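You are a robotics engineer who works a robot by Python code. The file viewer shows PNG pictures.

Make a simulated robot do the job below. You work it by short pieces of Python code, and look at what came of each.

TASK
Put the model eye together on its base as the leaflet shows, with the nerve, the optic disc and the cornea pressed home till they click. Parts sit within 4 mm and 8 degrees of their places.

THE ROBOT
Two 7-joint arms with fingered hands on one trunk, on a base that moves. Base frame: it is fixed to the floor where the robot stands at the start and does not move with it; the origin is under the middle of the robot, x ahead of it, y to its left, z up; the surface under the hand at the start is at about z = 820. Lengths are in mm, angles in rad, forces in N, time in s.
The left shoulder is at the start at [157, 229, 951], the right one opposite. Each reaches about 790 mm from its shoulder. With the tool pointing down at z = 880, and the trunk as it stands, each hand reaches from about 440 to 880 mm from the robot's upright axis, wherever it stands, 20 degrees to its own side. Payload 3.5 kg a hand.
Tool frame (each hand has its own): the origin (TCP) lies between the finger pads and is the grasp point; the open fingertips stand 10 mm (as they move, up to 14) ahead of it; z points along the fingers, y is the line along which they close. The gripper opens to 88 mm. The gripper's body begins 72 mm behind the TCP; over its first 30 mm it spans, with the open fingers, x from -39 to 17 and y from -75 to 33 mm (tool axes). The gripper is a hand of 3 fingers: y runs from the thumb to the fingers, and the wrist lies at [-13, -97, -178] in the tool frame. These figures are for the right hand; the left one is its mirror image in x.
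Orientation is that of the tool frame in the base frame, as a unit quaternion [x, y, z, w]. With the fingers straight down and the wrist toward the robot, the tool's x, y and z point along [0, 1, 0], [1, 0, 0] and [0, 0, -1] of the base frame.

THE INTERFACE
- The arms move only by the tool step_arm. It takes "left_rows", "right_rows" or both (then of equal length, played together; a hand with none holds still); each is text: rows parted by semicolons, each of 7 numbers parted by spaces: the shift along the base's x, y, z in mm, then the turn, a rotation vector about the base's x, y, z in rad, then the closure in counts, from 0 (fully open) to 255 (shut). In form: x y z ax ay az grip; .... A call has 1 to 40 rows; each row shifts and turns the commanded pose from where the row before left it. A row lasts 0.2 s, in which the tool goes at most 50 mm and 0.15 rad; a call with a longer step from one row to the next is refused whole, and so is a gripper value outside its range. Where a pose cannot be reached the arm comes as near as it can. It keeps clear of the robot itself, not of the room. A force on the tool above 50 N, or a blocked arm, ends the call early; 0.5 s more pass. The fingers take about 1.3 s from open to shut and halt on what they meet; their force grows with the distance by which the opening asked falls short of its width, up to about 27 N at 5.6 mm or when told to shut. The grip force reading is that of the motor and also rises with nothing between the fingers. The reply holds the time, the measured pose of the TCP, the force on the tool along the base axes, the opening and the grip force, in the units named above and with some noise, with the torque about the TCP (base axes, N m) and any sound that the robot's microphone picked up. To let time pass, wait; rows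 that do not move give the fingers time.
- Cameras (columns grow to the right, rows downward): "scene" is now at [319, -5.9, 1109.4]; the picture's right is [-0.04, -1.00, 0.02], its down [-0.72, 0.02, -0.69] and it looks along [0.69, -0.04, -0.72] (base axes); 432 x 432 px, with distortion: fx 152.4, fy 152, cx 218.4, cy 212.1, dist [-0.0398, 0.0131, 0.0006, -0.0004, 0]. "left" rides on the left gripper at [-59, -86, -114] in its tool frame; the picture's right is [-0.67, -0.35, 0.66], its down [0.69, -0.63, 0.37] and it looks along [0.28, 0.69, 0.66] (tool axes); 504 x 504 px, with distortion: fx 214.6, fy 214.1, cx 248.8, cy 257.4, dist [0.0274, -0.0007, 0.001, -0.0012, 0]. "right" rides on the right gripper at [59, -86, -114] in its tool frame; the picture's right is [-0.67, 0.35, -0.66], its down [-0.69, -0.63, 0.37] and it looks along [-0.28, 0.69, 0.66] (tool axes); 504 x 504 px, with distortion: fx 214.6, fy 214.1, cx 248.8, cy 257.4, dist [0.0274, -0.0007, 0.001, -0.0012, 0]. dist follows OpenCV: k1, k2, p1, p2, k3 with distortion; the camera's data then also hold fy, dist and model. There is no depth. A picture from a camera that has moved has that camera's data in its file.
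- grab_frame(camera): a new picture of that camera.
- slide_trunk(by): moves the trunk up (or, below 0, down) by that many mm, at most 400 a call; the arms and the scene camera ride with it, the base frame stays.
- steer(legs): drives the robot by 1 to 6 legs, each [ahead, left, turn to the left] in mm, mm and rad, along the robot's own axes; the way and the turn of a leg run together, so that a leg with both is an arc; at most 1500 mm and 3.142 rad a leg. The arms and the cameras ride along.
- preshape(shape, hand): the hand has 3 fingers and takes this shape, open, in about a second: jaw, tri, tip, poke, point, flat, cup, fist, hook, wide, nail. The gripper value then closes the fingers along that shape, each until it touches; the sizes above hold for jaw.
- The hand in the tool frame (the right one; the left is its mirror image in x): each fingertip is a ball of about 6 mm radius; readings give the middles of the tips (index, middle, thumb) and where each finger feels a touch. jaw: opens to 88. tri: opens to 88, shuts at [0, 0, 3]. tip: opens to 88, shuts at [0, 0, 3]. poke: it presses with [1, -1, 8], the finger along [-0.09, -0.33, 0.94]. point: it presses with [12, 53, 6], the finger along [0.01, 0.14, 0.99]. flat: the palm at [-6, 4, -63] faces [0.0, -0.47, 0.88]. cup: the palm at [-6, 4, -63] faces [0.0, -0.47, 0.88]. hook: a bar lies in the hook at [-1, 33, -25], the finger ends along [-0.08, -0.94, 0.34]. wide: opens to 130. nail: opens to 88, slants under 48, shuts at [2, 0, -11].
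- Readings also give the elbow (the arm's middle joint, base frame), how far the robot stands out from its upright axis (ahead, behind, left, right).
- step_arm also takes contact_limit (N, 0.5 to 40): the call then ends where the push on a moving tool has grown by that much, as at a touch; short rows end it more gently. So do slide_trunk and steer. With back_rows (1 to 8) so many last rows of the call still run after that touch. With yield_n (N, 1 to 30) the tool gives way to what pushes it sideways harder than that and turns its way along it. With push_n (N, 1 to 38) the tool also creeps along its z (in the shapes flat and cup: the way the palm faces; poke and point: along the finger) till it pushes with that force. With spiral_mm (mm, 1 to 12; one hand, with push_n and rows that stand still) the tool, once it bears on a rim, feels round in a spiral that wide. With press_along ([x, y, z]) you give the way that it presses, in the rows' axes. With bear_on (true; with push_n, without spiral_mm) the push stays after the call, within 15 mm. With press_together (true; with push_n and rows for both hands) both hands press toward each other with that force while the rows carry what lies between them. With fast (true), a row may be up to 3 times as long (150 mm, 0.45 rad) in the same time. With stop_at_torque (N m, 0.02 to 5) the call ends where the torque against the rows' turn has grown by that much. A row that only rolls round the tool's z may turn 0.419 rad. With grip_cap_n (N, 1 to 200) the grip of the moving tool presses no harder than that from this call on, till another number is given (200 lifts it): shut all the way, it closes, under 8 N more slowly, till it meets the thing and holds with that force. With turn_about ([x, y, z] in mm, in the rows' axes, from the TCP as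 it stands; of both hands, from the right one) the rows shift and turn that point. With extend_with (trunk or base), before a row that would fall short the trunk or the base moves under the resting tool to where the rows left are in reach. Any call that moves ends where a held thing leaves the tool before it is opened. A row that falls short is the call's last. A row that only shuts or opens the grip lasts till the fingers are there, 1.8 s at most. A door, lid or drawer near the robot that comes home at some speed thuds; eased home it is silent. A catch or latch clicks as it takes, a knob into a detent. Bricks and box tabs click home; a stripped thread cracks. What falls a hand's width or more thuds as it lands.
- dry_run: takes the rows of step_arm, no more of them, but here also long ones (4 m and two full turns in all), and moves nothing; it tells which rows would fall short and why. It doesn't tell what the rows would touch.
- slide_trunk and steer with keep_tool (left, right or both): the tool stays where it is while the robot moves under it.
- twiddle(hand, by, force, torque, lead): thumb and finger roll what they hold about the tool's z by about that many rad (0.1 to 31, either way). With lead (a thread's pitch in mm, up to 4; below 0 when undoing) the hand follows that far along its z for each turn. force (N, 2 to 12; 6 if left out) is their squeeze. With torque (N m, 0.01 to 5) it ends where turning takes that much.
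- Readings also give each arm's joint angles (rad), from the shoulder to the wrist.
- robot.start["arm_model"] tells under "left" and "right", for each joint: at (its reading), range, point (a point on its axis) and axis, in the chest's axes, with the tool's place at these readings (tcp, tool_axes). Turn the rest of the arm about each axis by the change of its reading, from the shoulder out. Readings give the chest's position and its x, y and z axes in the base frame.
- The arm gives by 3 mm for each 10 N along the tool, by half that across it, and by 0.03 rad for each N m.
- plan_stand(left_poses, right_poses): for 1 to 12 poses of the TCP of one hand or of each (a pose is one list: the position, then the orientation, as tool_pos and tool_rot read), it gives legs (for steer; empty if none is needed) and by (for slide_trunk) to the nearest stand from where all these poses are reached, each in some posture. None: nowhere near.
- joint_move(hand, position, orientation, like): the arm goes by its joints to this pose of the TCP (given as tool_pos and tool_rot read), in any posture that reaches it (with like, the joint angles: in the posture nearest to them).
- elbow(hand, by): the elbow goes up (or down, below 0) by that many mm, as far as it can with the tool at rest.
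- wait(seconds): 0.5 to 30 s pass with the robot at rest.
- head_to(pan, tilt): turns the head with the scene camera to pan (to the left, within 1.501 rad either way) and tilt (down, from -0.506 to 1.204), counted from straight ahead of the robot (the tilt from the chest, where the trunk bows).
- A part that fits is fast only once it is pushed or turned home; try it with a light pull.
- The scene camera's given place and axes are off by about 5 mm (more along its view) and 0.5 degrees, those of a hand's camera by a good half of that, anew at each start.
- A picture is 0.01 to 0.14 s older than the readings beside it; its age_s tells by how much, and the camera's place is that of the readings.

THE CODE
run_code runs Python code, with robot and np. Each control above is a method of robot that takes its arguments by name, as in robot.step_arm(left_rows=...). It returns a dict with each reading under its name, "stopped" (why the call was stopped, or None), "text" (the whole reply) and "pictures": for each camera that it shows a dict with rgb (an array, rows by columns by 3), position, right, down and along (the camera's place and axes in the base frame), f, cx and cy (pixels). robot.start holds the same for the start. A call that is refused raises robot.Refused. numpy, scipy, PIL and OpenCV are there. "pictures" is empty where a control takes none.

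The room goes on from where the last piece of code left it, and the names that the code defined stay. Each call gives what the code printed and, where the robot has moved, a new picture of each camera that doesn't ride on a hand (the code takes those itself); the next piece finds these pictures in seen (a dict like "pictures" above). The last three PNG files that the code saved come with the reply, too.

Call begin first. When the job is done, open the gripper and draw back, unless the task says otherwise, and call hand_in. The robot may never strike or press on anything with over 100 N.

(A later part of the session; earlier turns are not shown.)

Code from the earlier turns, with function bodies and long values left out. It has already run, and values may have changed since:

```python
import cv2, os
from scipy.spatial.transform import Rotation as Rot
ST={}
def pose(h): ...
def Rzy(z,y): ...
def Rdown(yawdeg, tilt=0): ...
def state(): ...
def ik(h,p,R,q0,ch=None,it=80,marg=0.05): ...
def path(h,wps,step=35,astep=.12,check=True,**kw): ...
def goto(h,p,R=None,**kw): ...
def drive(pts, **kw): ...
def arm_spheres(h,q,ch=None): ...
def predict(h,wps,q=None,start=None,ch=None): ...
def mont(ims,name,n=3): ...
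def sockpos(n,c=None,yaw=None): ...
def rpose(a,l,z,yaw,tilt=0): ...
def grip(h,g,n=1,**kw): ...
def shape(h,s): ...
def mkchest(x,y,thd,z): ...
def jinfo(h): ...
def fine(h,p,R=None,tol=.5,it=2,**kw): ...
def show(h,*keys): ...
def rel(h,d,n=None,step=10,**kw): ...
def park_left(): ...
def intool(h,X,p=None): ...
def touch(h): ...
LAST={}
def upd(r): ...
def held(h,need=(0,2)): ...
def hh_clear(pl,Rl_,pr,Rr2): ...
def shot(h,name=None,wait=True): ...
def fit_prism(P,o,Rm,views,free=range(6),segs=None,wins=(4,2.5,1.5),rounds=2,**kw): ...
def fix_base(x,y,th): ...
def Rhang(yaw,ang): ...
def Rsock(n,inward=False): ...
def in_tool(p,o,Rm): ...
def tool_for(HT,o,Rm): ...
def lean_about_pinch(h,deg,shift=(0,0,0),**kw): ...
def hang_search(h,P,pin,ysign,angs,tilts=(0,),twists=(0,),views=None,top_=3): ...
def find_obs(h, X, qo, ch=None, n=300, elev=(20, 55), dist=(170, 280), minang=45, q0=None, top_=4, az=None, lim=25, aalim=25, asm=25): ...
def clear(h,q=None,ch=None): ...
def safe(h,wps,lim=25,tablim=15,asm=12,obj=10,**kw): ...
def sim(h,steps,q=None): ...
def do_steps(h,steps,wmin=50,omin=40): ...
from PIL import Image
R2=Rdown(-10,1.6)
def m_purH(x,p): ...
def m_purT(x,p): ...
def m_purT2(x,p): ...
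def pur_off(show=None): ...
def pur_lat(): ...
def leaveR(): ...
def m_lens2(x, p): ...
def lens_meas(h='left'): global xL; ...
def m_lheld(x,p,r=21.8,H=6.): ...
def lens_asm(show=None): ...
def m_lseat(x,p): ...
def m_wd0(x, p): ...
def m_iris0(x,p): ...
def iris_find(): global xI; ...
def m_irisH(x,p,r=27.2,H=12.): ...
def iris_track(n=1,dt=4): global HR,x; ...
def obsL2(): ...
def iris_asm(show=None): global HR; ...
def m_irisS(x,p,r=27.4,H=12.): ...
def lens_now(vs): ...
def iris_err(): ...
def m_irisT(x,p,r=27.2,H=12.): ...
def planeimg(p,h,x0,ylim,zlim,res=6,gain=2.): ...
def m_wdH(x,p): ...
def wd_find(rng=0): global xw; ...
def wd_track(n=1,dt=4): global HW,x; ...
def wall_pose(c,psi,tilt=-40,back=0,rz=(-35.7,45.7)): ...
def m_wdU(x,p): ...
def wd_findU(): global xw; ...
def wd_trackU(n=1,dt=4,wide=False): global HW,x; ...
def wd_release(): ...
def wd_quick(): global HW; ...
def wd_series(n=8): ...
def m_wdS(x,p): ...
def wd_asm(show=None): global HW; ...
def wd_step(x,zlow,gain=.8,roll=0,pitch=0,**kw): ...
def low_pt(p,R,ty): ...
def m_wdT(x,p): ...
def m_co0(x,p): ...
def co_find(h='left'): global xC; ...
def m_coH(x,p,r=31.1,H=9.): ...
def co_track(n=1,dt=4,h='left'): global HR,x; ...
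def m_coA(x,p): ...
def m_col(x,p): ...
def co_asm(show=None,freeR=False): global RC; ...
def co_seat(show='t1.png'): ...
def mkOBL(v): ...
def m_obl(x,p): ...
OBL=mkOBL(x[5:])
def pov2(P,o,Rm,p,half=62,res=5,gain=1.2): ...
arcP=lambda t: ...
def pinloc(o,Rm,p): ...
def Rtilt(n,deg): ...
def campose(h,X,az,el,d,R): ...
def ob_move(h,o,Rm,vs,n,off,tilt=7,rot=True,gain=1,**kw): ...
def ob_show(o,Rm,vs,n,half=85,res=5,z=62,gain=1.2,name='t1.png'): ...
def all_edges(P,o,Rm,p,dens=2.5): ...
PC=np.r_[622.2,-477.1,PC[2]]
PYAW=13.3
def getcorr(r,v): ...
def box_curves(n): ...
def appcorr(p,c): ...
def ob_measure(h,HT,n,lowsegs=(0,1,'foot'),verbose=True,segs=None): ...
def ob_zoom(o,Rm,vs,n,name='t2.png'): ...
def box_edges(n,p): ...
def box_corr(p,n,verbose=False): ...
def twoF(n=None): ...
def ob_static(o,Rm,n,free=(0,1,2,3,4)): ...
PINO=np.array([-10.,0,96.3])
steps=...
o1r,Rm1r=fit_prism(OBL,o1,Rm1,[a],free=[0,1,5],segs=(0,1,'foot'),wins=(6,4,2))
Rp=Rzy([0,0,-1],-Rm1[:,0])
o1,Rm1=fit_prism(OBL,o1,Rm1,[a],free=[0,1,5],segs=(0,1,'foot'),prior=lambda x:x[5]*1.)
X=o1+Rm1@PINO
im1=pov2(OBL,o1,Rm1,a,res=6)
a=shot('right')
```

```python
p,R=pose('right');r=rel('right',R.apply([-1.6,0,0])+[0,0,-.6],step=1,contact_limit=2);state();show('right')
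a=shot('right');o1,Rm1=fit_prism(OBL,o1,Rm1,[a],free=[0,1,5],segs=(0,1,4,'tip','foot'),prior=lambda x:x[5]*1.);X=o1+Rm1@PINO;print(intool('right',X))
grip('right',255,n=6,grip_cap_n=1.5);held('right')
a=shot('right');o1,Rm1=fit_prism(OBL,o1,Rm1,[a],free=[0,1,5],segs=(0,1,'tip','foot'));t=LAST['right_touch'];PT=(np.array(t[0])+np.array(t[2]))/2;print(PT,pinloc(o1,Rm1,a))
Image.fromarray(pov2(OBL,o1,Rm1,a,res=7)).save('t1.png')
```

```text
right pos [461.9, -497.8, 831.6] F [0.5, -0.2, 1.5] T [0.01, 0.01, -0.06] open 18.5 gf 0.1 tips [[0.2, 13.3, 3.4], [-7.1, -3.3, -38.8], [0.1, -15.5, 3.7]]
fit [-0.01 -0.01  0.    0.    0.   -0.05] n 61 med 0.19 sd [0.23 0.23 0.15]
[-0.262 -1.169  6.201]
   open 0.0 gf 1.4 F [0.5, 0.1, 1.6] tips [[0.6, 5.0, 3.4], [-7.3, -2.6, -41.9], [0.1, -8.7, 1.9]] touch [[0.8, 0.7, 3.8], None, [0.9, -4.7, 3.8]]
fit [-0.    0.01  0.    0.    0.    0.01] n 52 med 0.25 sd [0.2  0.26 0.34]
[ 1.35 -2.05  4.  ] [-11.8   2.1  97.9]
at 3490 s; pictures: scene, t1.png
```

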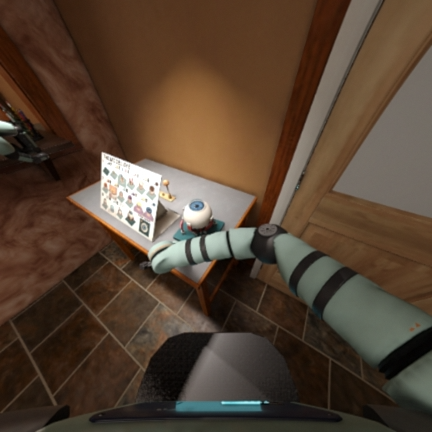

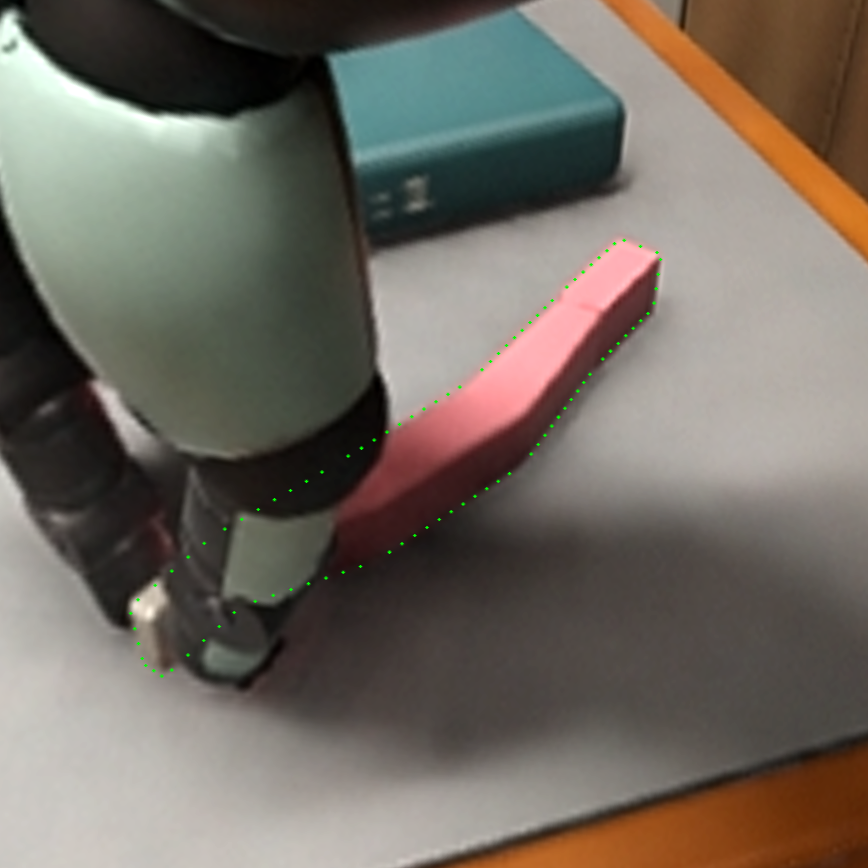

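```python
PINO=np.array([-10.,1.8,96.8]);PT=np.array([.8,-1.8,3.6])
p0_,R0_=pose('right');ad=Rm1[:,2].copy();L_=96.8;piv=p0_-ad*L_
path('right',[(arcP(t),R0_) for t in (5,10,20,30)],step=4);upd(robot.wait(seconds=1));held('right')
o,Rm,vs=hang_search('right',OBL,PINO,-1,range(-90,-54,3),(-8,-4,0,4),(-10,0,10));print(pinloc(o,Rm,vs[0]))
Image.fromarray(pov2(OBL,o,Rm,vs[0],res=7)).save('t1.png')
```

```text
open 0.0 gf 1.1 F [-0.5, -0.7, 0.2] tips [[2.1, 4.9, 4.3], [-7.3, -2.6, -41.9], [0.1, -8.7, 1.9]] touch [[0.6, -0.3, 3.8], None, [1.0, -4.3, 3.7]]
score 25.9 foot dir in tool: about y -70.8, toward y 2.8 pinch local [-9.744  1.572 98.071] foot [ 528.482 -584.063  840.846]
[-9.9  1.3 97.8]
at 3495 s; pictures: scene, t1.png
```

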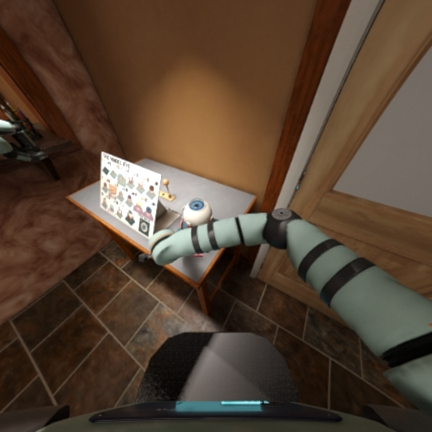

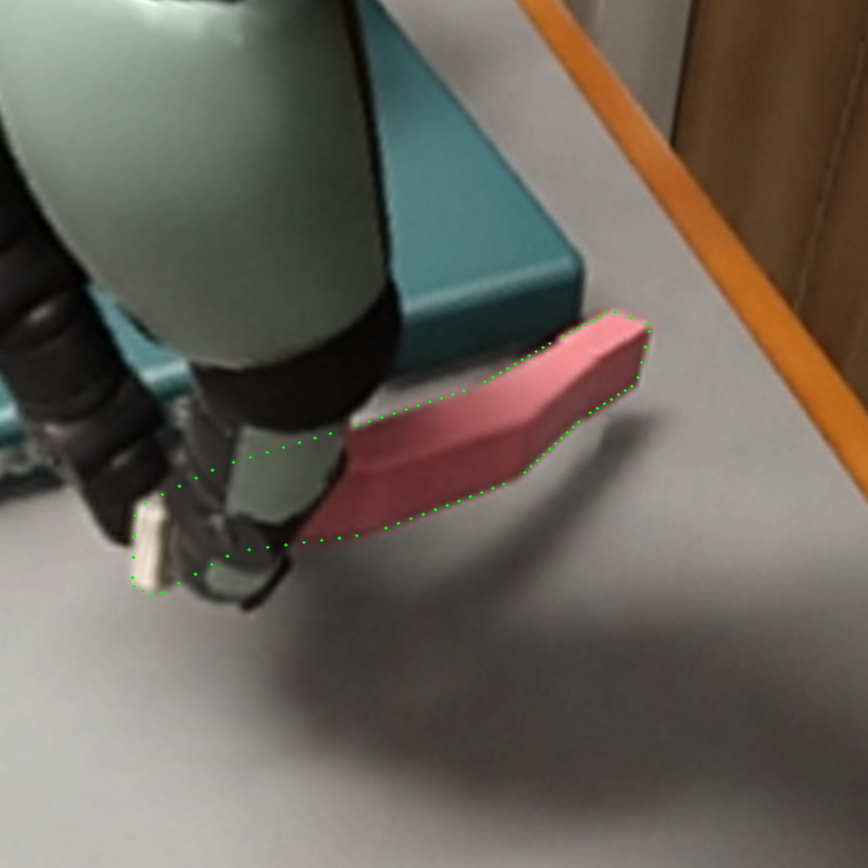

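```python
grip('right',255,n=1,grip_cap_n=2.2)
safe('right',[([468,-535,910],R0_),([468,-572,912],Rdown(85)),([465,-578,912],Rdown(135))],step=10,astep=.08);held('right');jinfo('right')
o,Rm,vs=hang_search('right',OBL,PINO,-1,range(-78,-54,3),(-8,-4,0,4),(-10,0,10));print(pinloc(o,Rm,vs[0]))
grip('right',255,n=2,grip_cap_n=1.0)
lean_about_pinch('right',-20,(0,0,-6));upd(robot.wait(seconds=1.5));jinfo('right')
o,Rm,vs=hang_search('right',OBL,PINO,-1,range(-72,-33,3),(-8,-4,0,4),(-10,0,10));print(pinloc(o,Rm,vs[0]))
Image.fromarray(pov2(OBL,o,Rm,vs[0],res=7)).save('t1.png')
```

```text
open 0.0 gf 2.1 F [0.1, -0.6, -0.5] tips [[1.0, 4.2, 3.7], [-7.3, -2.5, -42.9], [-0.1, -9.8, 3.0]] touch [[1.2, 0.5, 3.2], None, [1.7, -4.7, 3.4]]
right pos [465.5, -577.3, 912.3] q [1.501, 0.475, -1.508, 1.644, 1.841, -0.803, -0.096] elb [668.5, -887.3, 1164.3] {'leaf': 191, 'wall': 215, 'tab': 107, 'counter': 958, 'asm': 62, 'obj': 413}
score 33.6 foot dir in tool: about y -66.4, toward y 1.8 pinch local [-9.792  2.209 97.094] foot [ 533.888 -522.575  868.329]
[-10.2   1.7  96.4]
   open 0.0 gf 1.3 F [-0.4, 0.0, 0.4] tips [[2.9, 3.1, 3.2], [-6.7, -3.0, -40.6], [-0.1, -9.8, 3.0]] touch [[0.8, -0.3, 3.2], None, [0.4, -6.2, 3.5]]
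right pos [464.5, -580.5, 907.5] q [1.478, 0.503, -1.559, 1.876, 1.108, -0.798, 0.368] elb [674.7, -899.4, 1160.8] {'leaf': 193, 'wall': 209, 'tab': 99, 'counter': 964, 'asm': 99, 'obj': 423}
score 42.0 foot dir in tool: about y -59.6, toward y 3.9 pinch local [-9.825  2.176 96.379] foot [ 536.653 -518.594  885.381]
[-11.7   1.5  95.5]
at 3507 s; pictures: scene, t1.png
```

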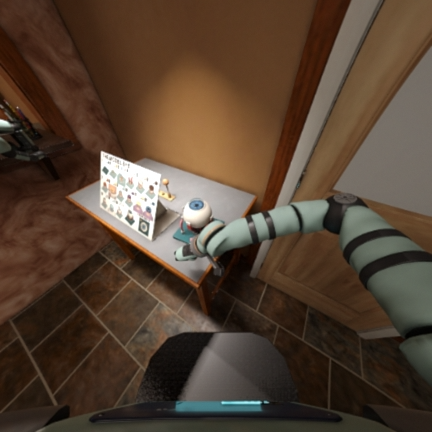

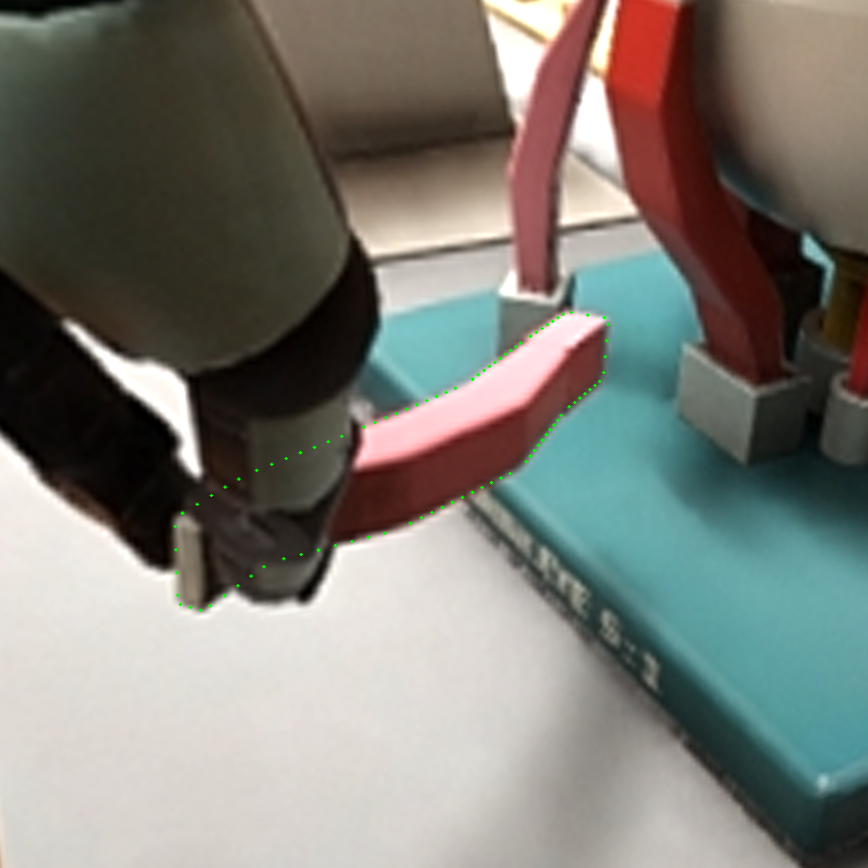

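```python
for d,sh in ((-15,(-3,-3,-8)),(-15,(0,0,0))):
    lean_about_pinch('right',d,sh);upd(robot.wait(seconds=2));jinfo('right')
    o,Rm,vs=hang_search('right',OBL,PINO,-1,range(-63,-15,3),(-8,-4,0,4,8),(-10,0,10));print(pinloc(o,Rm,vs[0]))
Image.fromarray(pov2(OBL,o,Rm,vs[0],res=7)).save('t1.png')
```

```text
open 0.0 gf 0.8 F [0.3, -0.5, -1.0] tips [[2.9, 3.1, 3.2], [-6.7, -3.0, -40.6], [-0.1, -9.8, 3.0]] touch [[0.8, -1.2, 3.2], None, [0.3, -5.9, 3.4]]
right pos [461.7, -582.8, 898.5] q [1.318, 0.483, -1.527, 1.995, 0.689, -1.018, 0.539] elb [669.8, -910.9, 1110.7] {'leaf': 195, 'wall': 213, 'tab': 88, 'counter': 968, 'asm': 110, 'obj': 427}
score 30.2 foot dir in tool: about y -54.9, toward y 4.4 pinch local [-13.359   1.376  94.783] foot [ 536.967 -521.103  894.177]
[-14.8   1.4  94.6]
   open 0.0 gf 1.4 F [0.0, 0.6, -0.3] tips [[2.9, 3.1, 3.2], [-6.7, -3.0, -40.6], [-0.1, -9.8, 3.0]] touch [[0.8, -1.6, 2.8], None, [1.0, -5.6, 3.2]]
right pos [459.8, -583.5, 898.2] q [1.197, 0.447, -1.562, 2.049, 0.353, -1.19, 0.602] elb [657.3, -921.2, 1077.6] {'leaf': 196, 'wall': 225, 'tab': 79, 'counter': 969, 'asm': 113, 'obj': 429}
score 9.8 foot dir in tool: about y -49.2, toward y 6.7 pinch local [-14.975   0.028  89.564] foot [ 529.354 -525.082  912.379]
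[-16.5  -0.3  88.6]
at 3516 s; pictures: scene, t1.png
```

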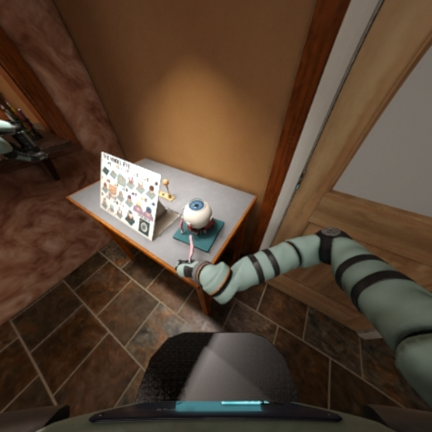

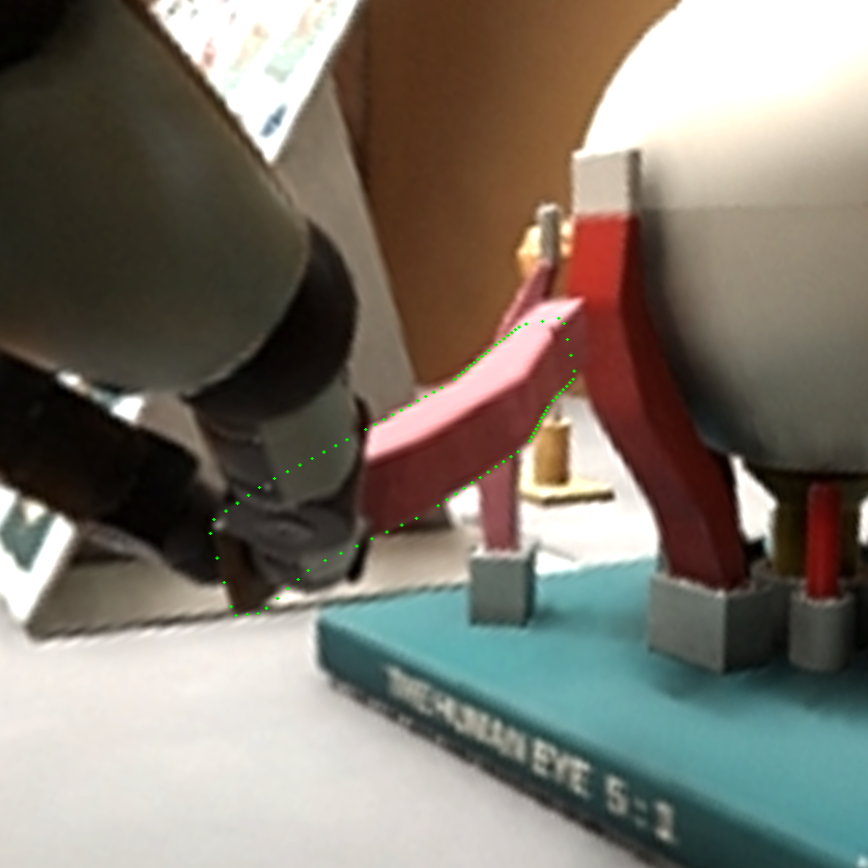

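```python
grip('right',255,n=1,grip_cap_n=2.0)
safe('right',[([455,-580,915],Rhang(130,25)),([458,-570,915],Rdown(103.3))],step=10,astep=.07);held('right');jinfo('right')
o,Rm,vs=hang_search('right',OBL,PINO,-1,range(-66,-36,3),(-8,-4,0,4,8),(-10,0,10));print(pinloc(o,Rm,vs[0]))
HT=in_tool(vs[0],o,Rm)
toP=lambda X:np.r_[R2(-PYAW)@(np.array(X[:2])-PC[:2]),X[2]];fromP=lambda X:np.r_[PC[:2]+R2(PYAW)@np.array(X[:2]),X[2]]
print(toP(o),toP(pose('right')[0]))
Image.fromarray(pov2(OBL,o,Rm,vs[0],res=6,half=75)).save('t1.png')
```

```text
open 0.0 gf 1.8 F [-0.5, 0.4, 0.4] tips [[2.9, 3.1, 3.2], [-6.3, -3.3, -42.6], [-0.1, -9.8, 3.0]] touch [[1.0, -1.2, 2.7], None, [1.2, -4.7, 2.8]]
right pos [459.4, -568.3, 914.4] q [1.349, 0.431, -1.365, 1.806, 1.215, -1.105, 0.929] elb [657.6, -896.2, 1124.7] {'leaf': 167, 'wall': 222, 'tab': 108, 'counter': 942, 'asm': 86, 'obj': 394}
score 28.0 foot dir in tool: about y -50.0, toward y 2.3 pinch local [-10.164   2.877  97.631] foot [ 532.571 -561.094  846.612]
[-12.    3.1  97.2]
[-106.15   -60.478  846.612] [-178.902  -50.558  914.4  ]
at 3521 s; pictures: scene, t1.png
```

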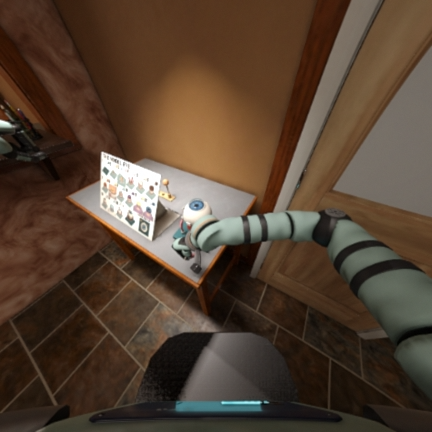

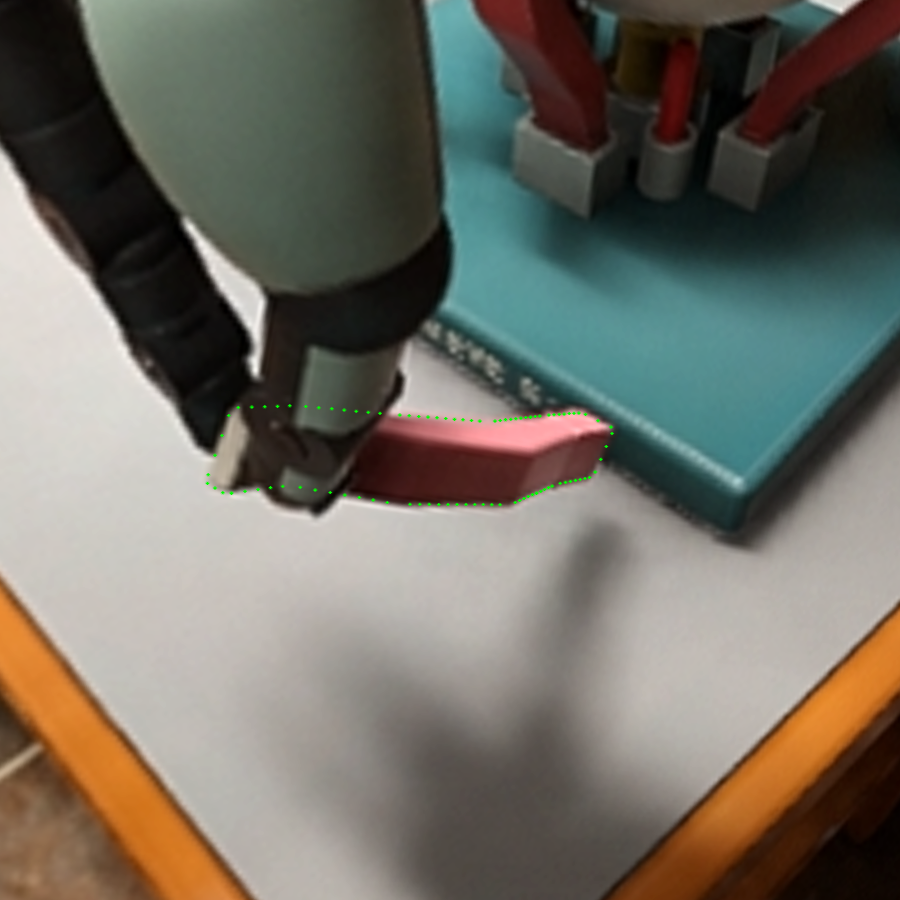

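```python
Rw=Rdown(103.3)
def tcpW(th): t=np.radians(th);return fromP([-87.5-97.2*np.sin(t)-2.4*np.cos(t)+.5,-52,831.5+97.2*np.cos(t)-2.4*np.sin(t)+3])
print(predict('right',[(tcpW(t),Rw) for t in (50,30,5)]))
goto('right',tcpW(50)+np.r_[R2(PYAW)@[-7,0],0],Rw,step=4,contact_limit=2)
path('right',[(tcpW(t),Rw) for t in (50,44,38,32)],step=3,contact_limit=2);held('right')
o,Rm,vs=hang_search('right',OBL,PINO,-1,range(-51,-21,3),(-8,-4,0,4,8),(-10,0,10));print(pinloc(o,Rm,vs[0]),toP(o))
Image.fromarray(pov2(OBL,o,Rm,vs[0],res=6,half=75)).save('t1.png')
```

```text
({'leaf': 146, 'wall': 206, 'tab': 88, 'counter': 931, 'asm': 7, 'obj': 335, 'err': 0.0}, array([ 1.39 ,  0.524, -1.33 ,  1.623,  1.446, -0.98 ,  0.577]))
   open 0.0 gf 2.2 F [-0.1, 0.0, 0.0] tips [[2.9, 3.1, 3.2], [-6.3, -3.3, -42.6], [-0.1, -9.8, 3.0]] touch [[1.2, -0.8, 2.7], None, [1.3, -4.8, 3.3]]
score 18.3 foot dir in tool: about y -28.5, toward y 4.4 pinch local [-19.045   0.916  82.631] foot [ 538.8   -568.315  839.065]
[-20.5   1.2  82. ] [-101.763  -68.946  839.065]
at 3527 s; pictures: scene, t1.png
```

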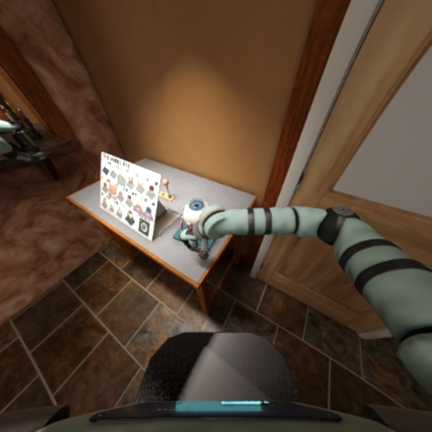

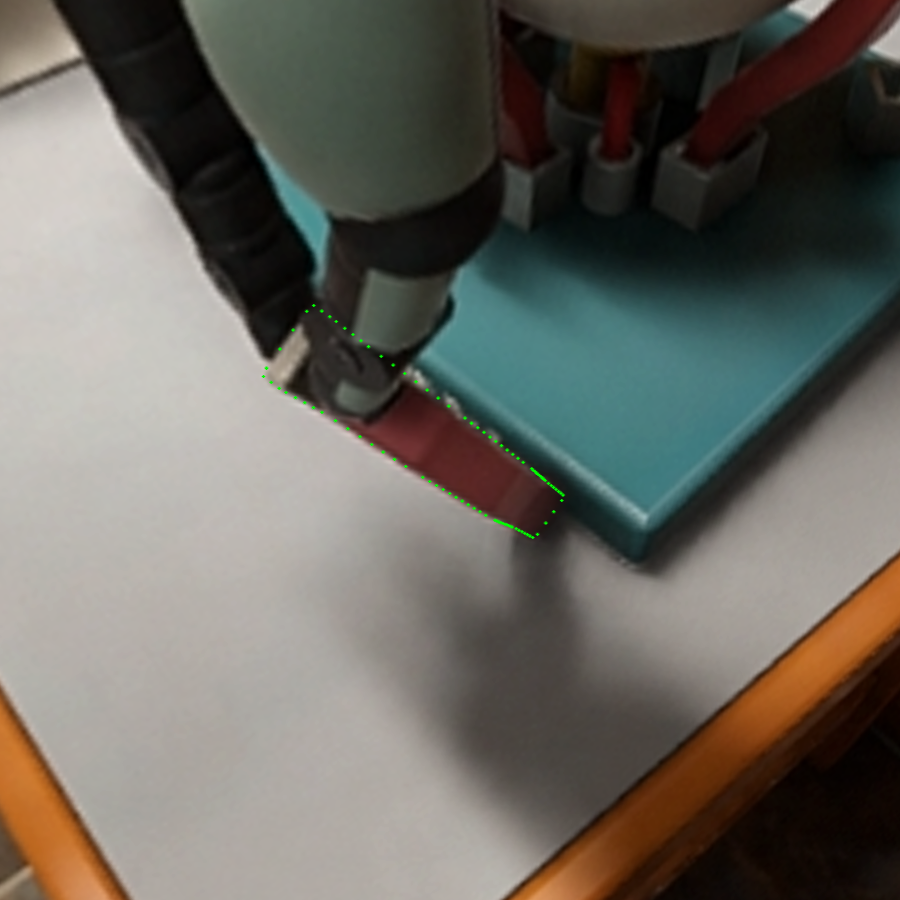

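```python
path('right',[(tcpW(t),Rw) for t in (26,20,14,8,5)],step=3,contact_limit=2);held('right')
grip('right',255,n=2,grip_cap_n=5)
goto('right',fromP([-120,-65,955]),Rw,step=6,contact_limit=3);held('right');upd(robot.wait(seconds=1.5))
o,Rm,vs=hang_search('right',OBL,PINO,-1,range(-18,9,3),(-8,-4,0,4,8),(-10,0,10),top_=5);print(pinloc(o,Rm,vs[0]),toP(o))
Image.fromarray(pov2(OBL,o,Rm,vs[0],res=6,half=75)).save('t1.png')
```

```text
open 0.0 gf 1.7 F [0.1, 0.2, 0.0] tips [[2.9, 3.1, 3.2], [-6.3, -3.3, -42.6], [0.7, -10.1, 2.8]] touch [[1.1, -1.1, 2.2], None, [1.1, -4.6, 2.9]]
   open 0.0 gf 4.6 F [0.1, -0.7, -1.3] tips [[0.5, 2.2, 2.6], [-7.1, -2.1, -46.8], [0.5, -8.6, 3.4]] touch [[0.5, -0.4, 3.6], None, [-0.5, -4.3, 3.1]]
score 31.2 foot dir in tool: about y -6.6, toward y -0.9 pinch local [-9.988  1.938 98.407] foot [ 531.908 -582.368  854.945]
[-11.    1.4  97.5] [-111.724  -81.019  854.945]
at 3537 s; pictures: scene, t1.png
```

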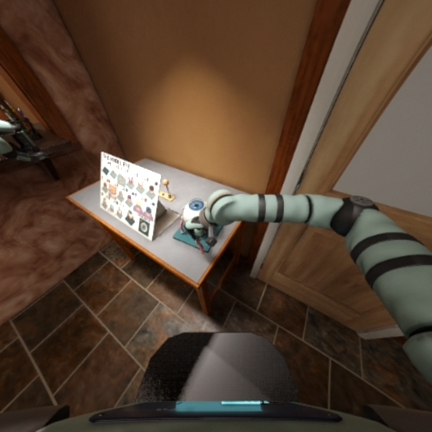

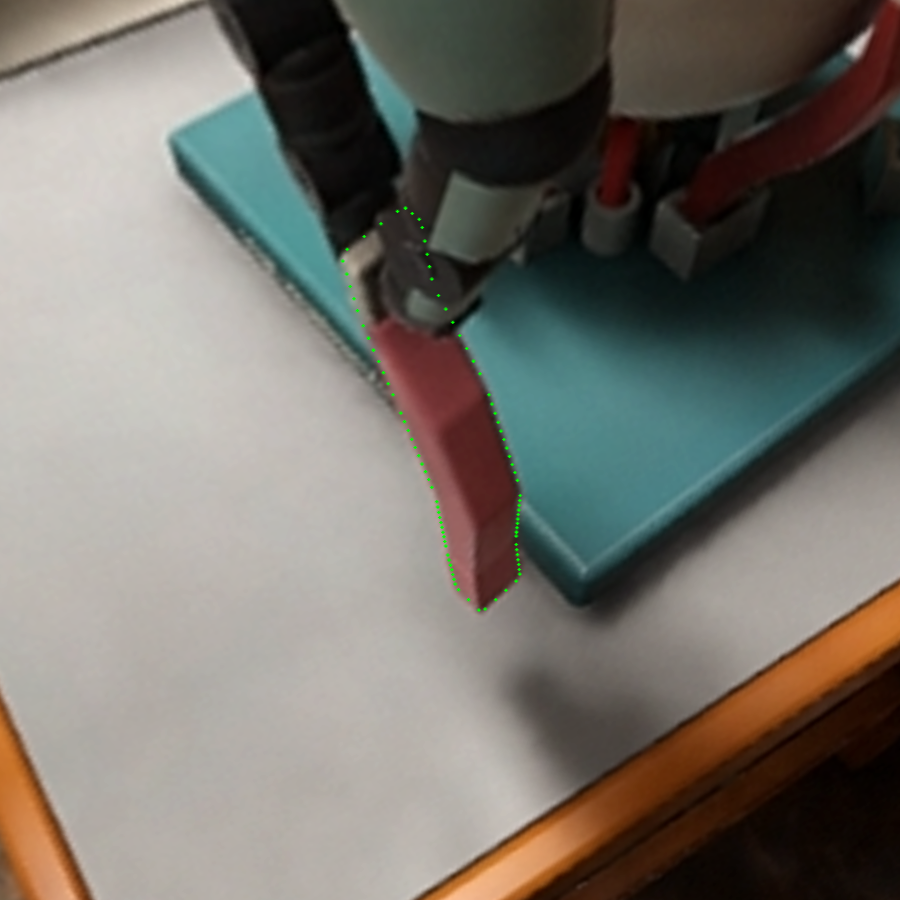

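```python
HT=in_tool(vs[0],o,Rm);CURS='NE'
pH,RH=tool_for(HT,sockpos('NE')+Rsock('NE')@[32,0,22],Rtilt('NE',8));pI,RI=tool_for(HT,sockpos('NE')+[0,0,-6],Rtilt('NE',6));print(pH,pI,RH.as_matrix().round(2))
steps=[('h',fromP([-100,-95,1010]),Rdown(103.3)),('b',270,-885,45),('e',-50),('h',fromP([0,-118,1010]),Rdown(120,4)),('h',fromP([70,-100,1005]),RH),('h',pH,RH),('h',pI,RI)]
q=sim('right',steps)
out=find_obs('left',sockpos('NE')+[0,0,45],q,ch=mkchest(270,-885,45,1192),n=400,top_=8,elev=(8,30),dist=(170,270),az=(238,10),minang=35)
```

```text
[ 716.221 -532.602  981.459] [ 685.939 -513.97   953.449] [[-0.56 -0.8  -0.2 ]
 [-0.82  0.58 -0.01]
 [ 0.12  0.15 -0.98]]
h [ 222. -898.   38. 1194.] [ 547. -593. 1010.] {'leaf': 178, 'wall': 183, 'tab': 175, 'asm': 27, 'obj': 366} err 0.0 [ 1.48  0.73 -1.25  1.85  1.61 -1.1   0.66] elb [ 698. -947. 1195.]
b [ 270. -885.   45. 1194.] [ 547. -593. 1010.] {'leaf': 192, 'wall': 120, 'tab': 203, 'asm': 27, 'obj': 374} err 0.001 [ 1.47  0.84 -1.28  2.1   1.47 -1.15  0.99] elb [ 761. -908. 1203.]
e [ 270. -885.   45. 1194.] [ 547. -593. 1010.] {'leaf': 192, 'wall': 125, 'tab': 203, 'asm': 27, 'obj': 374} err 0 [ 1.3   0.77 -1.08  2.1   1.49 -1.36  0.97] elb [ 757. -909. 1153.]
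h [ 270. -885.   45. 1194.] [ 649. -592. 1010.] {'leaf': 194, 'wall': 113, 'tab': 203, 'asm': -8, 'obj': 354} err 0.0 [ 1.18  0.9  -0.93  1.81  1.91 -1.2   0.06] elb [ 768. -960. 1143.]
h [ 270. -885.   45. 1194.] [ 713. -559. 1005.] {'leaf': 206, 'wall': 69, 'tab': 201, 'asm': -10, 'obj': 330} err 0.0 [ 1.32  0.63 -0.91  0.99  2.57 -1.75 -0.62] elb [ 739. -873. 1146.]
h [ 270. -885.   45. 1194.] [ 716. -533.  981.] {'leaf': 191, 'wall': 78, 'tab': 178, 'asm': -12, 'obj': 300} err 0.0 [ 1.36  0.49 -0.91  0.74  2.56 -1.78 -0.73] elb [ 716. -837. 1143.]
h [ 270. -885.   45. 1194.] [ 686. -514.  953.] {'leaf': 155, 'wall': 113, 'tab': 150, 'asm': -22, 'obj': 280} err 0.0 [ 1.34  0.42 -0.95  0.75  2.46 -1.68 -0.74] elb [ 703. -824. 1131.]
121 [ 584. -576. 1022.] {'yaw': 39, 'tilt': 58, 'lean': 22, 'uv': array([427., 314.]), 'd': 261, 'el': 20, 'az': -122, 'ang': 59, 'aa': 70, 'leaf': 212, 'wall': 338, 'tab': 73, 'counter': 898, 'asm': 43, 'obj': 380}
118 [ 572. -561. 1011.] {'yaw': 65, 'tilt': 51, 'lean': 0, 'uv': array([423., 296.]), 'd': 257, 'el': 26, 'az': -121, 'ang': 53, 'aa': 72, 'leaf': 182, 'wall': 346, 'tab': 77, 'counter': 901, 'asm': 26, 'obj': 355}
118 [ 583. -558. 1009.] {'yaw': 74, 'tilt': 55, 'lean': -8, 'uv': array([426., 323.]), 'd': 245, 'el': 26, 'az': -118, 'ang': 52, 'aa': 66, 'leaf': 181, 'wall': 328, 'tab': 72, 'counter': 913, 'asm': 26, 'obj': 352}
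117 [ 625. -605.  988.] {'yaw': 38, 'tilt': 54, 'lean': 15, 'uv': array([339., 331.]), 'd': 268, 'el': 15, 'az': -115, 'ang': 59, 'aa': 51, 'leaf': 239, 'wall': 288, 'tab': 74, 'counter': 914, 'asm': 34, 'obj': 391}
116 [ 586. -575. 1012.] {'yaw': 71, 'tilt': 55, 'lean': -7, 'uv': array([409., 326.]), 'd': 259, 'el': 24, 'az': -117, 'ang': 52, 'aa': 68, 'leaf': 199, 'wall': 331, 'tab': 72, 'counter': 919, 'asm': 29, 'obj': 367}
114 [ 580. -579. 1021.] {'yaw': 67, 'tilt': 58, 'lean': 0, 'uv': array([433., 324.]), 'd': 263, 'el': 24, 'az': -116, 'ang': 52, 'aa': 79, 'leaf': 206, 'wall': 332, 'tab': 78, 'counter': 918, 'asm': 42, 'obj': 379}
114 [ 587. -564. 1014.] {'yaw': 62, 'tilt': 50, 'lean': 6, 'uv': array([416., 299.]), 'd': 252, 'el': 27, 'az': -117, 'ang': 50, 'aa': 58, 'leaf': 188, 'wall': 326, 'tab': 96, 'counter': 899, 'asm': 28, 'obj': 354}
112 [ 501. -588.  976.] {'yaw': 70, 'tilt': 15, 'lean': 26, 'uv': array([369.,  90.]), 'd': 267, 'el': 28, 'az': -121, 'ang': 52, 'aa': 80, 'leaf': 188, 'wall': 348, 'tab': 163, 'counter': 963, 'asm': 40, 'obj': 377}
at 3537 s; pictures: none, as the robot has not moved
```

```python
do_steps('right',[('h',fromP([-100,-95,1010]),Rdown(103.3)),('e',-70),('b',285,-868,50)]);held('right')
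wps=[(fromP([-50,-115,1010]),Rdown(110,3)),(fromP([10,-118,1010]),Rdown(122,4)),(fromP([72,-100,1005]),RH),(pH,RH)]
w,q=predict('right',wps);print(w,q)
safe('right',wps,asm=-14,step=10,astep=.06,contact_limit=3);held('right');jinfo('right')
w,q=predict('right',[(pI,RI)])
out=find_obs('left',sockpos('NE')+[0,0,45],q,n=500,top_=8,elev=(8,28),dist=(170,270),az=(238,9),minang=35)
a=shot('right');Image.fromarray(cv2.resize(a['rgb'],(800,800),interpolation=cv2.INTER_CUBIC)).save('t1.png')
```

```text
h [547.6, -591.5, 1010.4] [1.485, 0.717, -1.251, 1.857, 1.6, -1.094, 0.665] elb [703.3, -947.8, 1196.7] {'leaf': 191, 'wall': 183, 'tab': 205, 'counter': 964, 'asm': 28, 'obj': 375} other 267
e [548.4, -591.9, 1008.4] [1.293, 0.625, -1.007, 1.854, 1.578, -1.358, 0.674] elb [690.3, -946.5, 1136.5] {'leaf': 192, 'wall': 191, 'tab': 203, 'counter': 965, 'asm': 29, 'obj': 375} other 266
base [286.5, -875.3, 0.871] stopped None out [464.0, 257.0, 582.0, 452.0]
b [548.3, -591.6, 1008.7] [1.223, 0.845, -1.021, 2.257, 1.457, -1.461, 1.124] elb [784.6, -886.6, 1145.7] {'leaf': 192, 'wall': 98, 'tab': 204, 'counter': 966, 'asm': 28, 'obj': 375} other 271
   open 0.0 gf 5.4 F [-0.4, -0.2, -0.3] tips [[1.5, 4.0, 4.0], [-6.4, -1.3, -48.1], [1.4, -8.1, 3.1]] touch [[1.0, 0.2, 2.6], None, [1.3, -4.7, 3.0]]
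{'leaf': 191, 'wall': 62, 'tab': 178, 'counter': 945, 'asm': -12, 'obj': 300, 'err': 0.001} [ 1.203  0.713 -0.866  1.125  2.493 -1.658 -0.605]
   open 0.0 gf 4.8 F [0.7, 0.6, 0.6] tips [[1.5, 4.0, 4.0], [-6.4, -1.3, -48.1], [1.4, -8.1, 3.1]] touch [[0.5, 0.7, 2.9], None, [0.9, -3.7, 3.4]]
right pos [715.8, -532.1, 983.1] q [1.18, 0.712, -0.817, 1.161, 2.463, -1.677, -0.565] elb [770.0, -854.8, 1122.1] {'leaf': 190, 'wall': 69, 'tab': 182, 'counter': 946, 'asm': -12, 'obj': 303}
121 [ 604. -594. 1009.] {'yaw': 38, 'tilt': 56, 'lean': 19, 'uv': array([382., 325.]), 'd': 268, 'el': 18, 'az': -118, 'ang': 58, 'aa': 59, 'leaf': 232, 'wall': 313, 'tab': 75, 'counter': 909, 'asm': 37, 'obj': 388}
119 [ 504. -587.  949.] {'yaw': 72, 'tilt': 16, 'lean': 23, 'uv': array([352.,  85.]), 'd': 255, 'el': 23, 'az': -121, 'ang': 56, 'aa': 108, 'leaf': 185, 'wall': 346, 'tab': 136, 'counter': 964, 'asm': 38, 'obj': 373}
118 [ 550. -548. 1015.] {'yaw': 60, 'tilt': 47, 'lean': 4, 'uv': array([438., 270.]), 'd': 266, 'el': 28, 'az': -129, 'ang': 56, 'aa': 82, 'leaf': 168, 'wall': 372, 'tab': 75, 'counter': 886, 'asm': 28, 'obj': 348}
113 [ 590. -552. 1026.] {'yaw': 43, 'tilt': 54, 'lean': 10, 'uv': array([419., 324.]), 'd': 256, 'el': 27, 'az': -127, 'ang': 56, 'aa': 52, 'leaf': 185, 'wall': 340, 'tab': 70, 'counter': 885, 'asm': 29, 'obj': 352}
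112 [ 573. -576. 1016.] {'yaw': 73, 'tilt': 50, 'lean': -1, 'uv': array([425., 296.]), 'd': 264, 'el': 28, 'az': -116, 'ang': 49, 'aa': 78, 'leaf': 195, 'wall': 327, 'tab': 77, 'counter': 933, 'asm': 31, 'obj': 368}
99 [ 635. -593. 1007.] {'yaw': 33, 'tilt': 52, 'lean': 12, 'uv': array([344., 356.]), 'd': 264, 'el': 22, 'az': -119, 'ang': 56, 'aa': 37, 'leaf': 237, 'wall': 279, 'tab': 75, 'counter': 896, 'asm': 39, 'obj': 384}
90 [ 625. -573. 1019.] {'yaw': 38, 'tilt': 50, 'lean': 5, 'uv': array([359., 354.]), 'd': 262, 'el': 27, 'az': -124, 'ang': 54, 'aa': 31, 'leaf': 215, 'wall': 297, 'tab': 76, 'counter': 881, 'asm': 36, 'obj': 365}
89 [ 637. -574. 1026.] {'yaw': 28, 'tilt': 50, 'lean': 14, 'uv': array([369., 365.]), 'd': 258, 'el': 28, 'az': -122, 'ang': 53, 'aa': 31, 'leaf': 224, 'wall': 280, 'tab': 89, 'counter': 872, 'asm': 33, 'obj': 371}
at 3555 s; pictures: scene, t1.png
```

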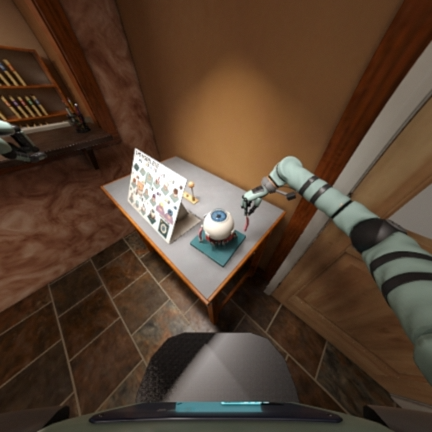

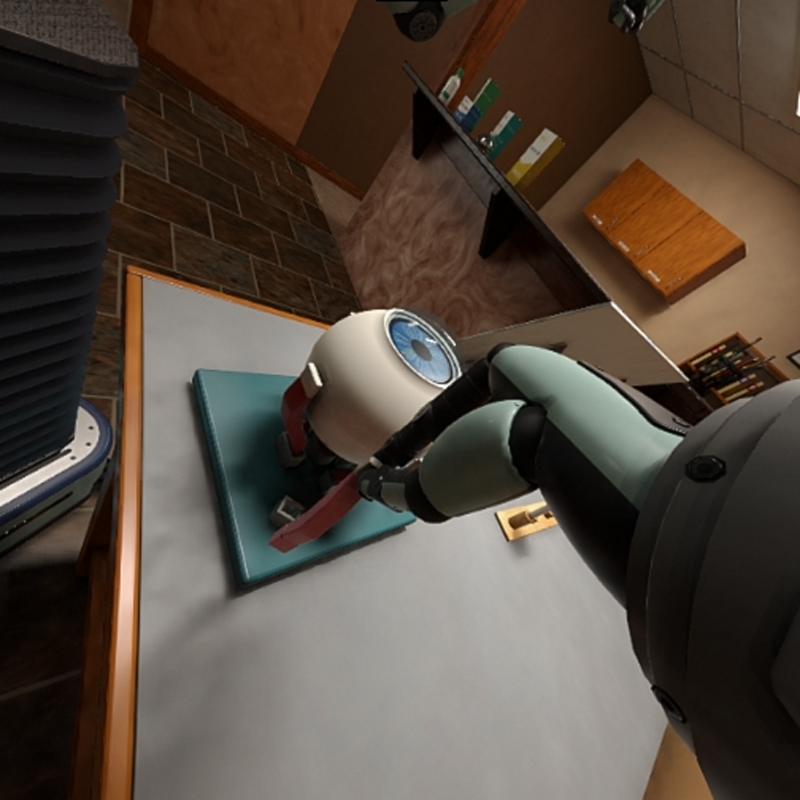

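```python
print(out[0])
c=out[0];po=[x for x in c if isinstance(x,np.ndarray) and x.shape==(3,)][0];RO=[x for x in c if isinstance(x,Rot)][0]
wps=[(np.array([450,-520,1180.]),Rdown(35,25)),(po+[-50,-25,70],RO),(po,RO)]
print(predict('left',wps),hh_clear(po,RO,pI,RI),hh_clear(po,RO,*pose('right')))
```

```text
(np.float64(120.99127800182393), array([ 603.905, -593.849, 1009.389]), Rotation.from_matrix(array([[-0.798,  0.441,  0.412],
                            [ 0.574,  0.346,  0.742],
                            [ 0.184,  0.828, -0.529]])), array([ 0.745,  0.068, -1.264,  1.901, -0.3  , -2.132,  1.769]), {'yaw': 38, 'tilt': 56, 'lean': 19, 'uv': array([382., 325.]), 'd': 268, 'el': 18, 'az': -118, 'ang': 58, 'aa': 59, 'leaf': 232, 'wall': 313, 'tab': 75, 'counter': 909, 'asm': 37, 'obj': 388})
({'leaf': 196, 'wall': 313, 'tab': 134, 'counter': 696, 'asm': 37, 'obj': 388, 'err': 0.27}, array([ 1.083,  0.14 , -1.48 ,  1.906,  0.415, -2.696,  2.427])) (74, 2, 6) (80, 2, 4)
at 3555 s; pictures: none, as the robot has not moved
```

```python
jinfo('left')
for k in (0,1,2,4):
    _,po,RO,qo,inf=out[k];print(k,qo.round(2))
    for wps in ([(np.array([430,-480,1080.]),Rdown(35,15)),(po+[-50,-25,30],RO),(po,RO)],[(np.array([450,-450,1130.]),Rdown(30,15)),(np.array([480,-580,1000.]),Rdown(45,30)),(po,RO)]):
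        w,q=predict('left',wps);print('  ',w,q.round(2))
```

```text
left pos [260.8, -273.5, 1238.3] q [0.731, 1.227, 0.394, 1.909, 2.15, -2.299, 1.098] elb [17.6, -404.3, 1151.0] {'leaf': 316, 'wall': 668, 'tab': 271, 'counter': 663, 'asm': 395, 'obj': 473}
0 [ 0.75  0.07 -1.26  1.9  -0.3  -2.13  1.77]
   {'leaf': 131, 'wall': 312, 'tab': 19, 'counter': 687, 'asm': 37, 'obj': 337, 'err': 0.088} [ 0.2  -0.2  -0.98  1.88 -1.04 -1.33  1.2 ]
   {'leaf': 135, 'wall': 313, 'tab': 23, 'counter': 689, 'asm': 28, 'obj': 344, 'err': 0.068} [ 0.11 -0.26 -0.94  1.88 -1.14 -1.2   1.14]
1 [ 2.52 -0.2  -2.2   1.84  2.23 -1.43  2.83]
   {'leaf': 131, 'wall': 346, 'tab': 99, 'counter': 687, 'asm': 38, 'obj': 337, 'err': 0.086} [ 2.76 -0.37 -2.3   1.82  2.38 -1.1   2.6 ]
   {'leaf': 135, 'wall': 346, 'tab': 29, 'counter': 689, 'asm': 38, 'obj': 344, 'err': 0.068} [ 0.29 -0.39 -0.83  1.82 -0.24 -2.59  1.6 ]
2 [ 0.73  0.16 -1.15  2.09  0.07 -2.5   2.03]
   {'leaf': 131, 'wall': 372, 'tab': 22, 'counter': 687, 'asm': 28, 'obj': 337, 'err': 0.095} [ 0.13 -0.24 -0.86  2.07 -0.87 -1.48  1.15]
   {'leaf': 135, 'wall': 373, 'tab': 28, 'counter': 689, 'asm': 24, 'obj': 344, 'err': 0.068} [ 0.01 -0.33 -0.84  2.07 -1.   -1.31  1.06]
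4 [ 0.75 -0.03 -1.17  1.86  0.08 -2.71  2.27]
   {'leaf': 131, 'wall': 327, 'tab': 28, 'counter': 687, 'asm': 31, 'obj': 337, 'err': 0.087} [ 0.21 -0.33 -0.94  1.84 -1.   -1.71  1.48]
   {'leaf': 135, 'wall': 327, 'tab': 29, 'counter': 689, 'asm': 28, 'obj': 344, 'err': 0.068} [ 0.12 -0.39 -0.91  1.84 -1.12 -1.58  1.42]
at 3555 s; pictures: none, as the robot has not moved
```

```python
XS=sockpos('NE')+[0,0,50]
aL=shot('left')
from scipy.spatial.transform import Rotation as Rot
rng=np.random.default_rng(1);qr=predict('right',[(pI,RI)])[1];PR,rR=arm_spheres('right',qr);PR2,rR2=arm_spheres('right',ST['right_joint angles']);PR=np.r_[PR,PR2];rR=np.r_[rR,rR2]
RG=robot.start['arm_model']['left']['rg'];cands=[]
def uvof(h,p,R,X):
    s=1 if h=='right' else -1;v=R.inv().apply(X-(p+R.apply([59*s,-86,-114])));d=v@[-.28*s,.69,.66]
    return np.array([248.8+214.6*(v@[-.67,.35*s,-.66*s])/d,257.4+214.1*(v@[-.69*s,-.63,.37])/d]) if d>0 else np.array([-999,-999])
for i in range(6000):
    hd=rng.uniform(-40,40);dn=rng.uniform(-5,45);rl=rng.uniform(-40,130)
    z=np.array([np.cos(np.radians(hd))*np.cos(np.radians(dn)),np.sin(np.radians(hd))*np.cos(np.radians(dn)),-np.sin(np.radians(dn))])
    R=Rzy(z,[0,0,1])*Rot.from_euler('z',-rl,degrees=True)
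    az,el,d=rng.uniform(234,242),rng.uniform(8,22),rng.uniform(190,250)
    p,_=campose('left',XS,az,el,d,R)
    U=np.array([uvof('left',p,R,XS+o_) for o_ in ([0,0,-65],[0,0,0],[0,0,75],[-25,15,40],[25,-15,40])])
    if U.min()<30 or U.max()>475 or not all((u>335) or (v<185) for u,v in U): continue
    cands.append((p,R,hd,dn,rl,az,el,d,U))
print(len(cands));res=[]
for c in cands[:150]:
    q,e,pts=ik('left',c[0],c[1],[.6,.3,-.2,1.8,1.2,-1.6,0],None,it=40,marg=.1)
    if e>3e-3: continue
    cl=clear('left',q);P,r=arm_spheres('left',q);aa=(np.linalg.norm(P[:,None]-PR[None],axis=2)-r[:,None]-rR[None]).min()
    m=np.minimum(q-RG[:,0],RG[:,1]-q).min()
    if cl['asm']>25 and aa>45 and cl['tab']>35: res.append((min(m,.5)*100-c[7]*.3,c,q,cl,aa,m))
res.sort(key=lambda x:-x[0])
for s_,c,q,cl,aa,m in res[:8]: print(round(s_),c[0].round(),np.round(c[2:8]),c[8][1].round(),q.round(2),cl['asm'],cl['tab'],round(aa),round(m,2))
```

```text
90
at 3555 s; pictures: scene
```

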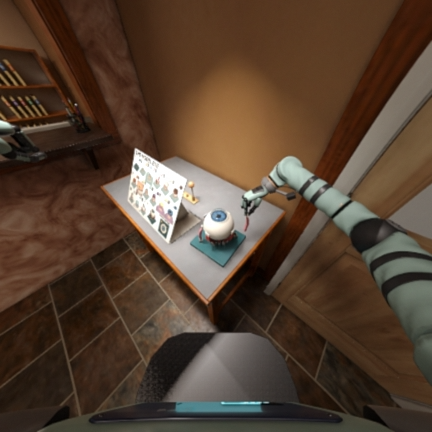

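```python
rows=[]
for c in cands:
    best=None
    for q0 in ([.6,.3,-.2,1.8,1.2,-1.6,0],[1.,.1,-.8,1.5,.3,-1.5,-.5],[.9,.2,-.6,1.6,1.5,-1.,-1.5]):
        q,e,pts=ik('left',c[0],c[1],q0,None,it=40,marg=.1)
        if best is None or e<best[1]: best=(q,e)
        if e<3e-3: break
    q,e=best;cl=clear('left',q);P,r=arm_spheres('left',q);aa=(np.linalg.norm(P[:,None]-PR[None],axis=2)-r[:,None]-rR[None]).min();m=np.minimum(q-RG[:,0],RG[:,1]-q).min()
    rows.append((c,q,e,cl,aa,m))
for c,q,e,cl,aa,m in sorted(rows,key=lambda x:-min(x[4],x[3]['asm']+20,x[3]['tab']+20,x[5]*150)+x[2]*1000)[:16]: print(c[0].round(),np.round(c[2:8]),c[8][1].round(),q.round(2),round(e,3),cl['asm'],cl['tab'],round(aa),round(m,2))
Image.fromarray(aL['rgb']).save('t1.png')
```

```text
[ 688. -673.  897.] [ -6.  -5. 118. 237.  17. 238.] [252. 135.] [ 1.26  0.02 -1.87  1.53  0.24 -1.78 -1.69] 0.0 72 35 97 0.42
[ 698. -677.  885.] [ -0.  -4. 129. 240.  18. 229.] [295. 112.] [ 1.22 -0.03 -1.8   1.47  0.33 -1.73 -1.63] 0.0 85 18 115 0.37
[ 681. -648.  873.] [  7.   0. 129. 236.  18. 218.] [323. 157.] [ 1.16  0.01 -1.75  1.49  0.43 -1.84 -1.64] 0.0 57 8 114 0.41
[ 713. -634.  866.] [  0.  -1. 119. 242.  15. 193.] [278. 132.] [ 1.25 -0.04 -1.87  1.32  0.31 -1.67 -1.72] 0.0 45 6 94 0.36
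[ 704. -637.  868.] [  9.  -1. 129. 241.  17. 199.] [317. 146.] [ 1.19 -0.05 -1.75  1.34  0.4  -1.76 -1.63] 0.0 52 3 106 0.35
[ 696. -649.  865.] [  4.  -1. 126. 239.  15. 210.] [312. 136.] [ 1.19 -0.03 -1.8   1.4   0.37 -1.76 -1.65] 0.0 58 2 113 0.37
[ 677. -676.  853.] [ -3.   4. 112. 240.   9. 246.] [282. 124.] [ 1.2  -0.05 -1.91  1.44  0.34 -1.84 -1.79] 0.0 73 0 129 0.35
[ 588. -598.  869.] [ 31.  24.  98. 236.  18. 234.] [388. 259.] [ 0.78  0.02 -1.43  1.59  0.71 -2.75 -1.93] 0.0 18 36 124 0.12
[ 675. -682.  856.] [ -4.   1. 122. 237.  11. 240.] [307. 109.] [ 1.19 -0.02 -1.88  1.5   0.32 -1.77 -1.71] 0.0 81 -3 139 0.39
[ 581. -577.  894.] [ 37.  20.  85. 237.  18. 235.] [375. 296.] [ 0.7   0.03 -1.37  1.59  0.44 -2.76 -2.19] 0.0 8 50 98 0.11
[ 578. -574.  889.] [ 37.  17.  88. 234.  17. 234.] [380. 305.] [ 0.71  0.04 -1.4   1.58  0.46 -2.76 -2.06] 0.0 10 46 105 0.1
[ 589. -591.  857.] [ 36.  29.  81. 242.  11. 226.] [387. 231.] [ 0.76 -0.01 -1.44  1.49  0.64 -2.76 -2.17] 0.0 10 31 118 0.1
[ 582. -610.  872.] [ 22.  37.  89. 237.  19. 244.] [366. 213.] [-0.05 -0.3  -0.88  1.74 -0.8  -1.51  2.62] 0.0 21 32 118 0.1
[ 580. -605.  857.] [ 22.  36.  87. 236.  14. 239.] [374. 202.] [-0.1  -0.3  -0.85  1.7  -0.9  -1.39  2.59] 0.0 17 29 125 0.1
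[ 579. -594.  873.] [ 18.  44.  86. 235.  21. 230.] [366. 202.] [-0.04 -0.3  -0.81  1.81 -0.68 -1.5   2.35] 0.0 6 31 107 0.1
[ 583. -574.  896.] [ 37.  38.  72. 241.  22. 221.] [377. 255.] [ 0.11 -0.3  -0.86  1.65 -0.82 -1.72  2.63] 0.0 -1 32 84 0.1
at 3555 s; pictures: t1.png
```

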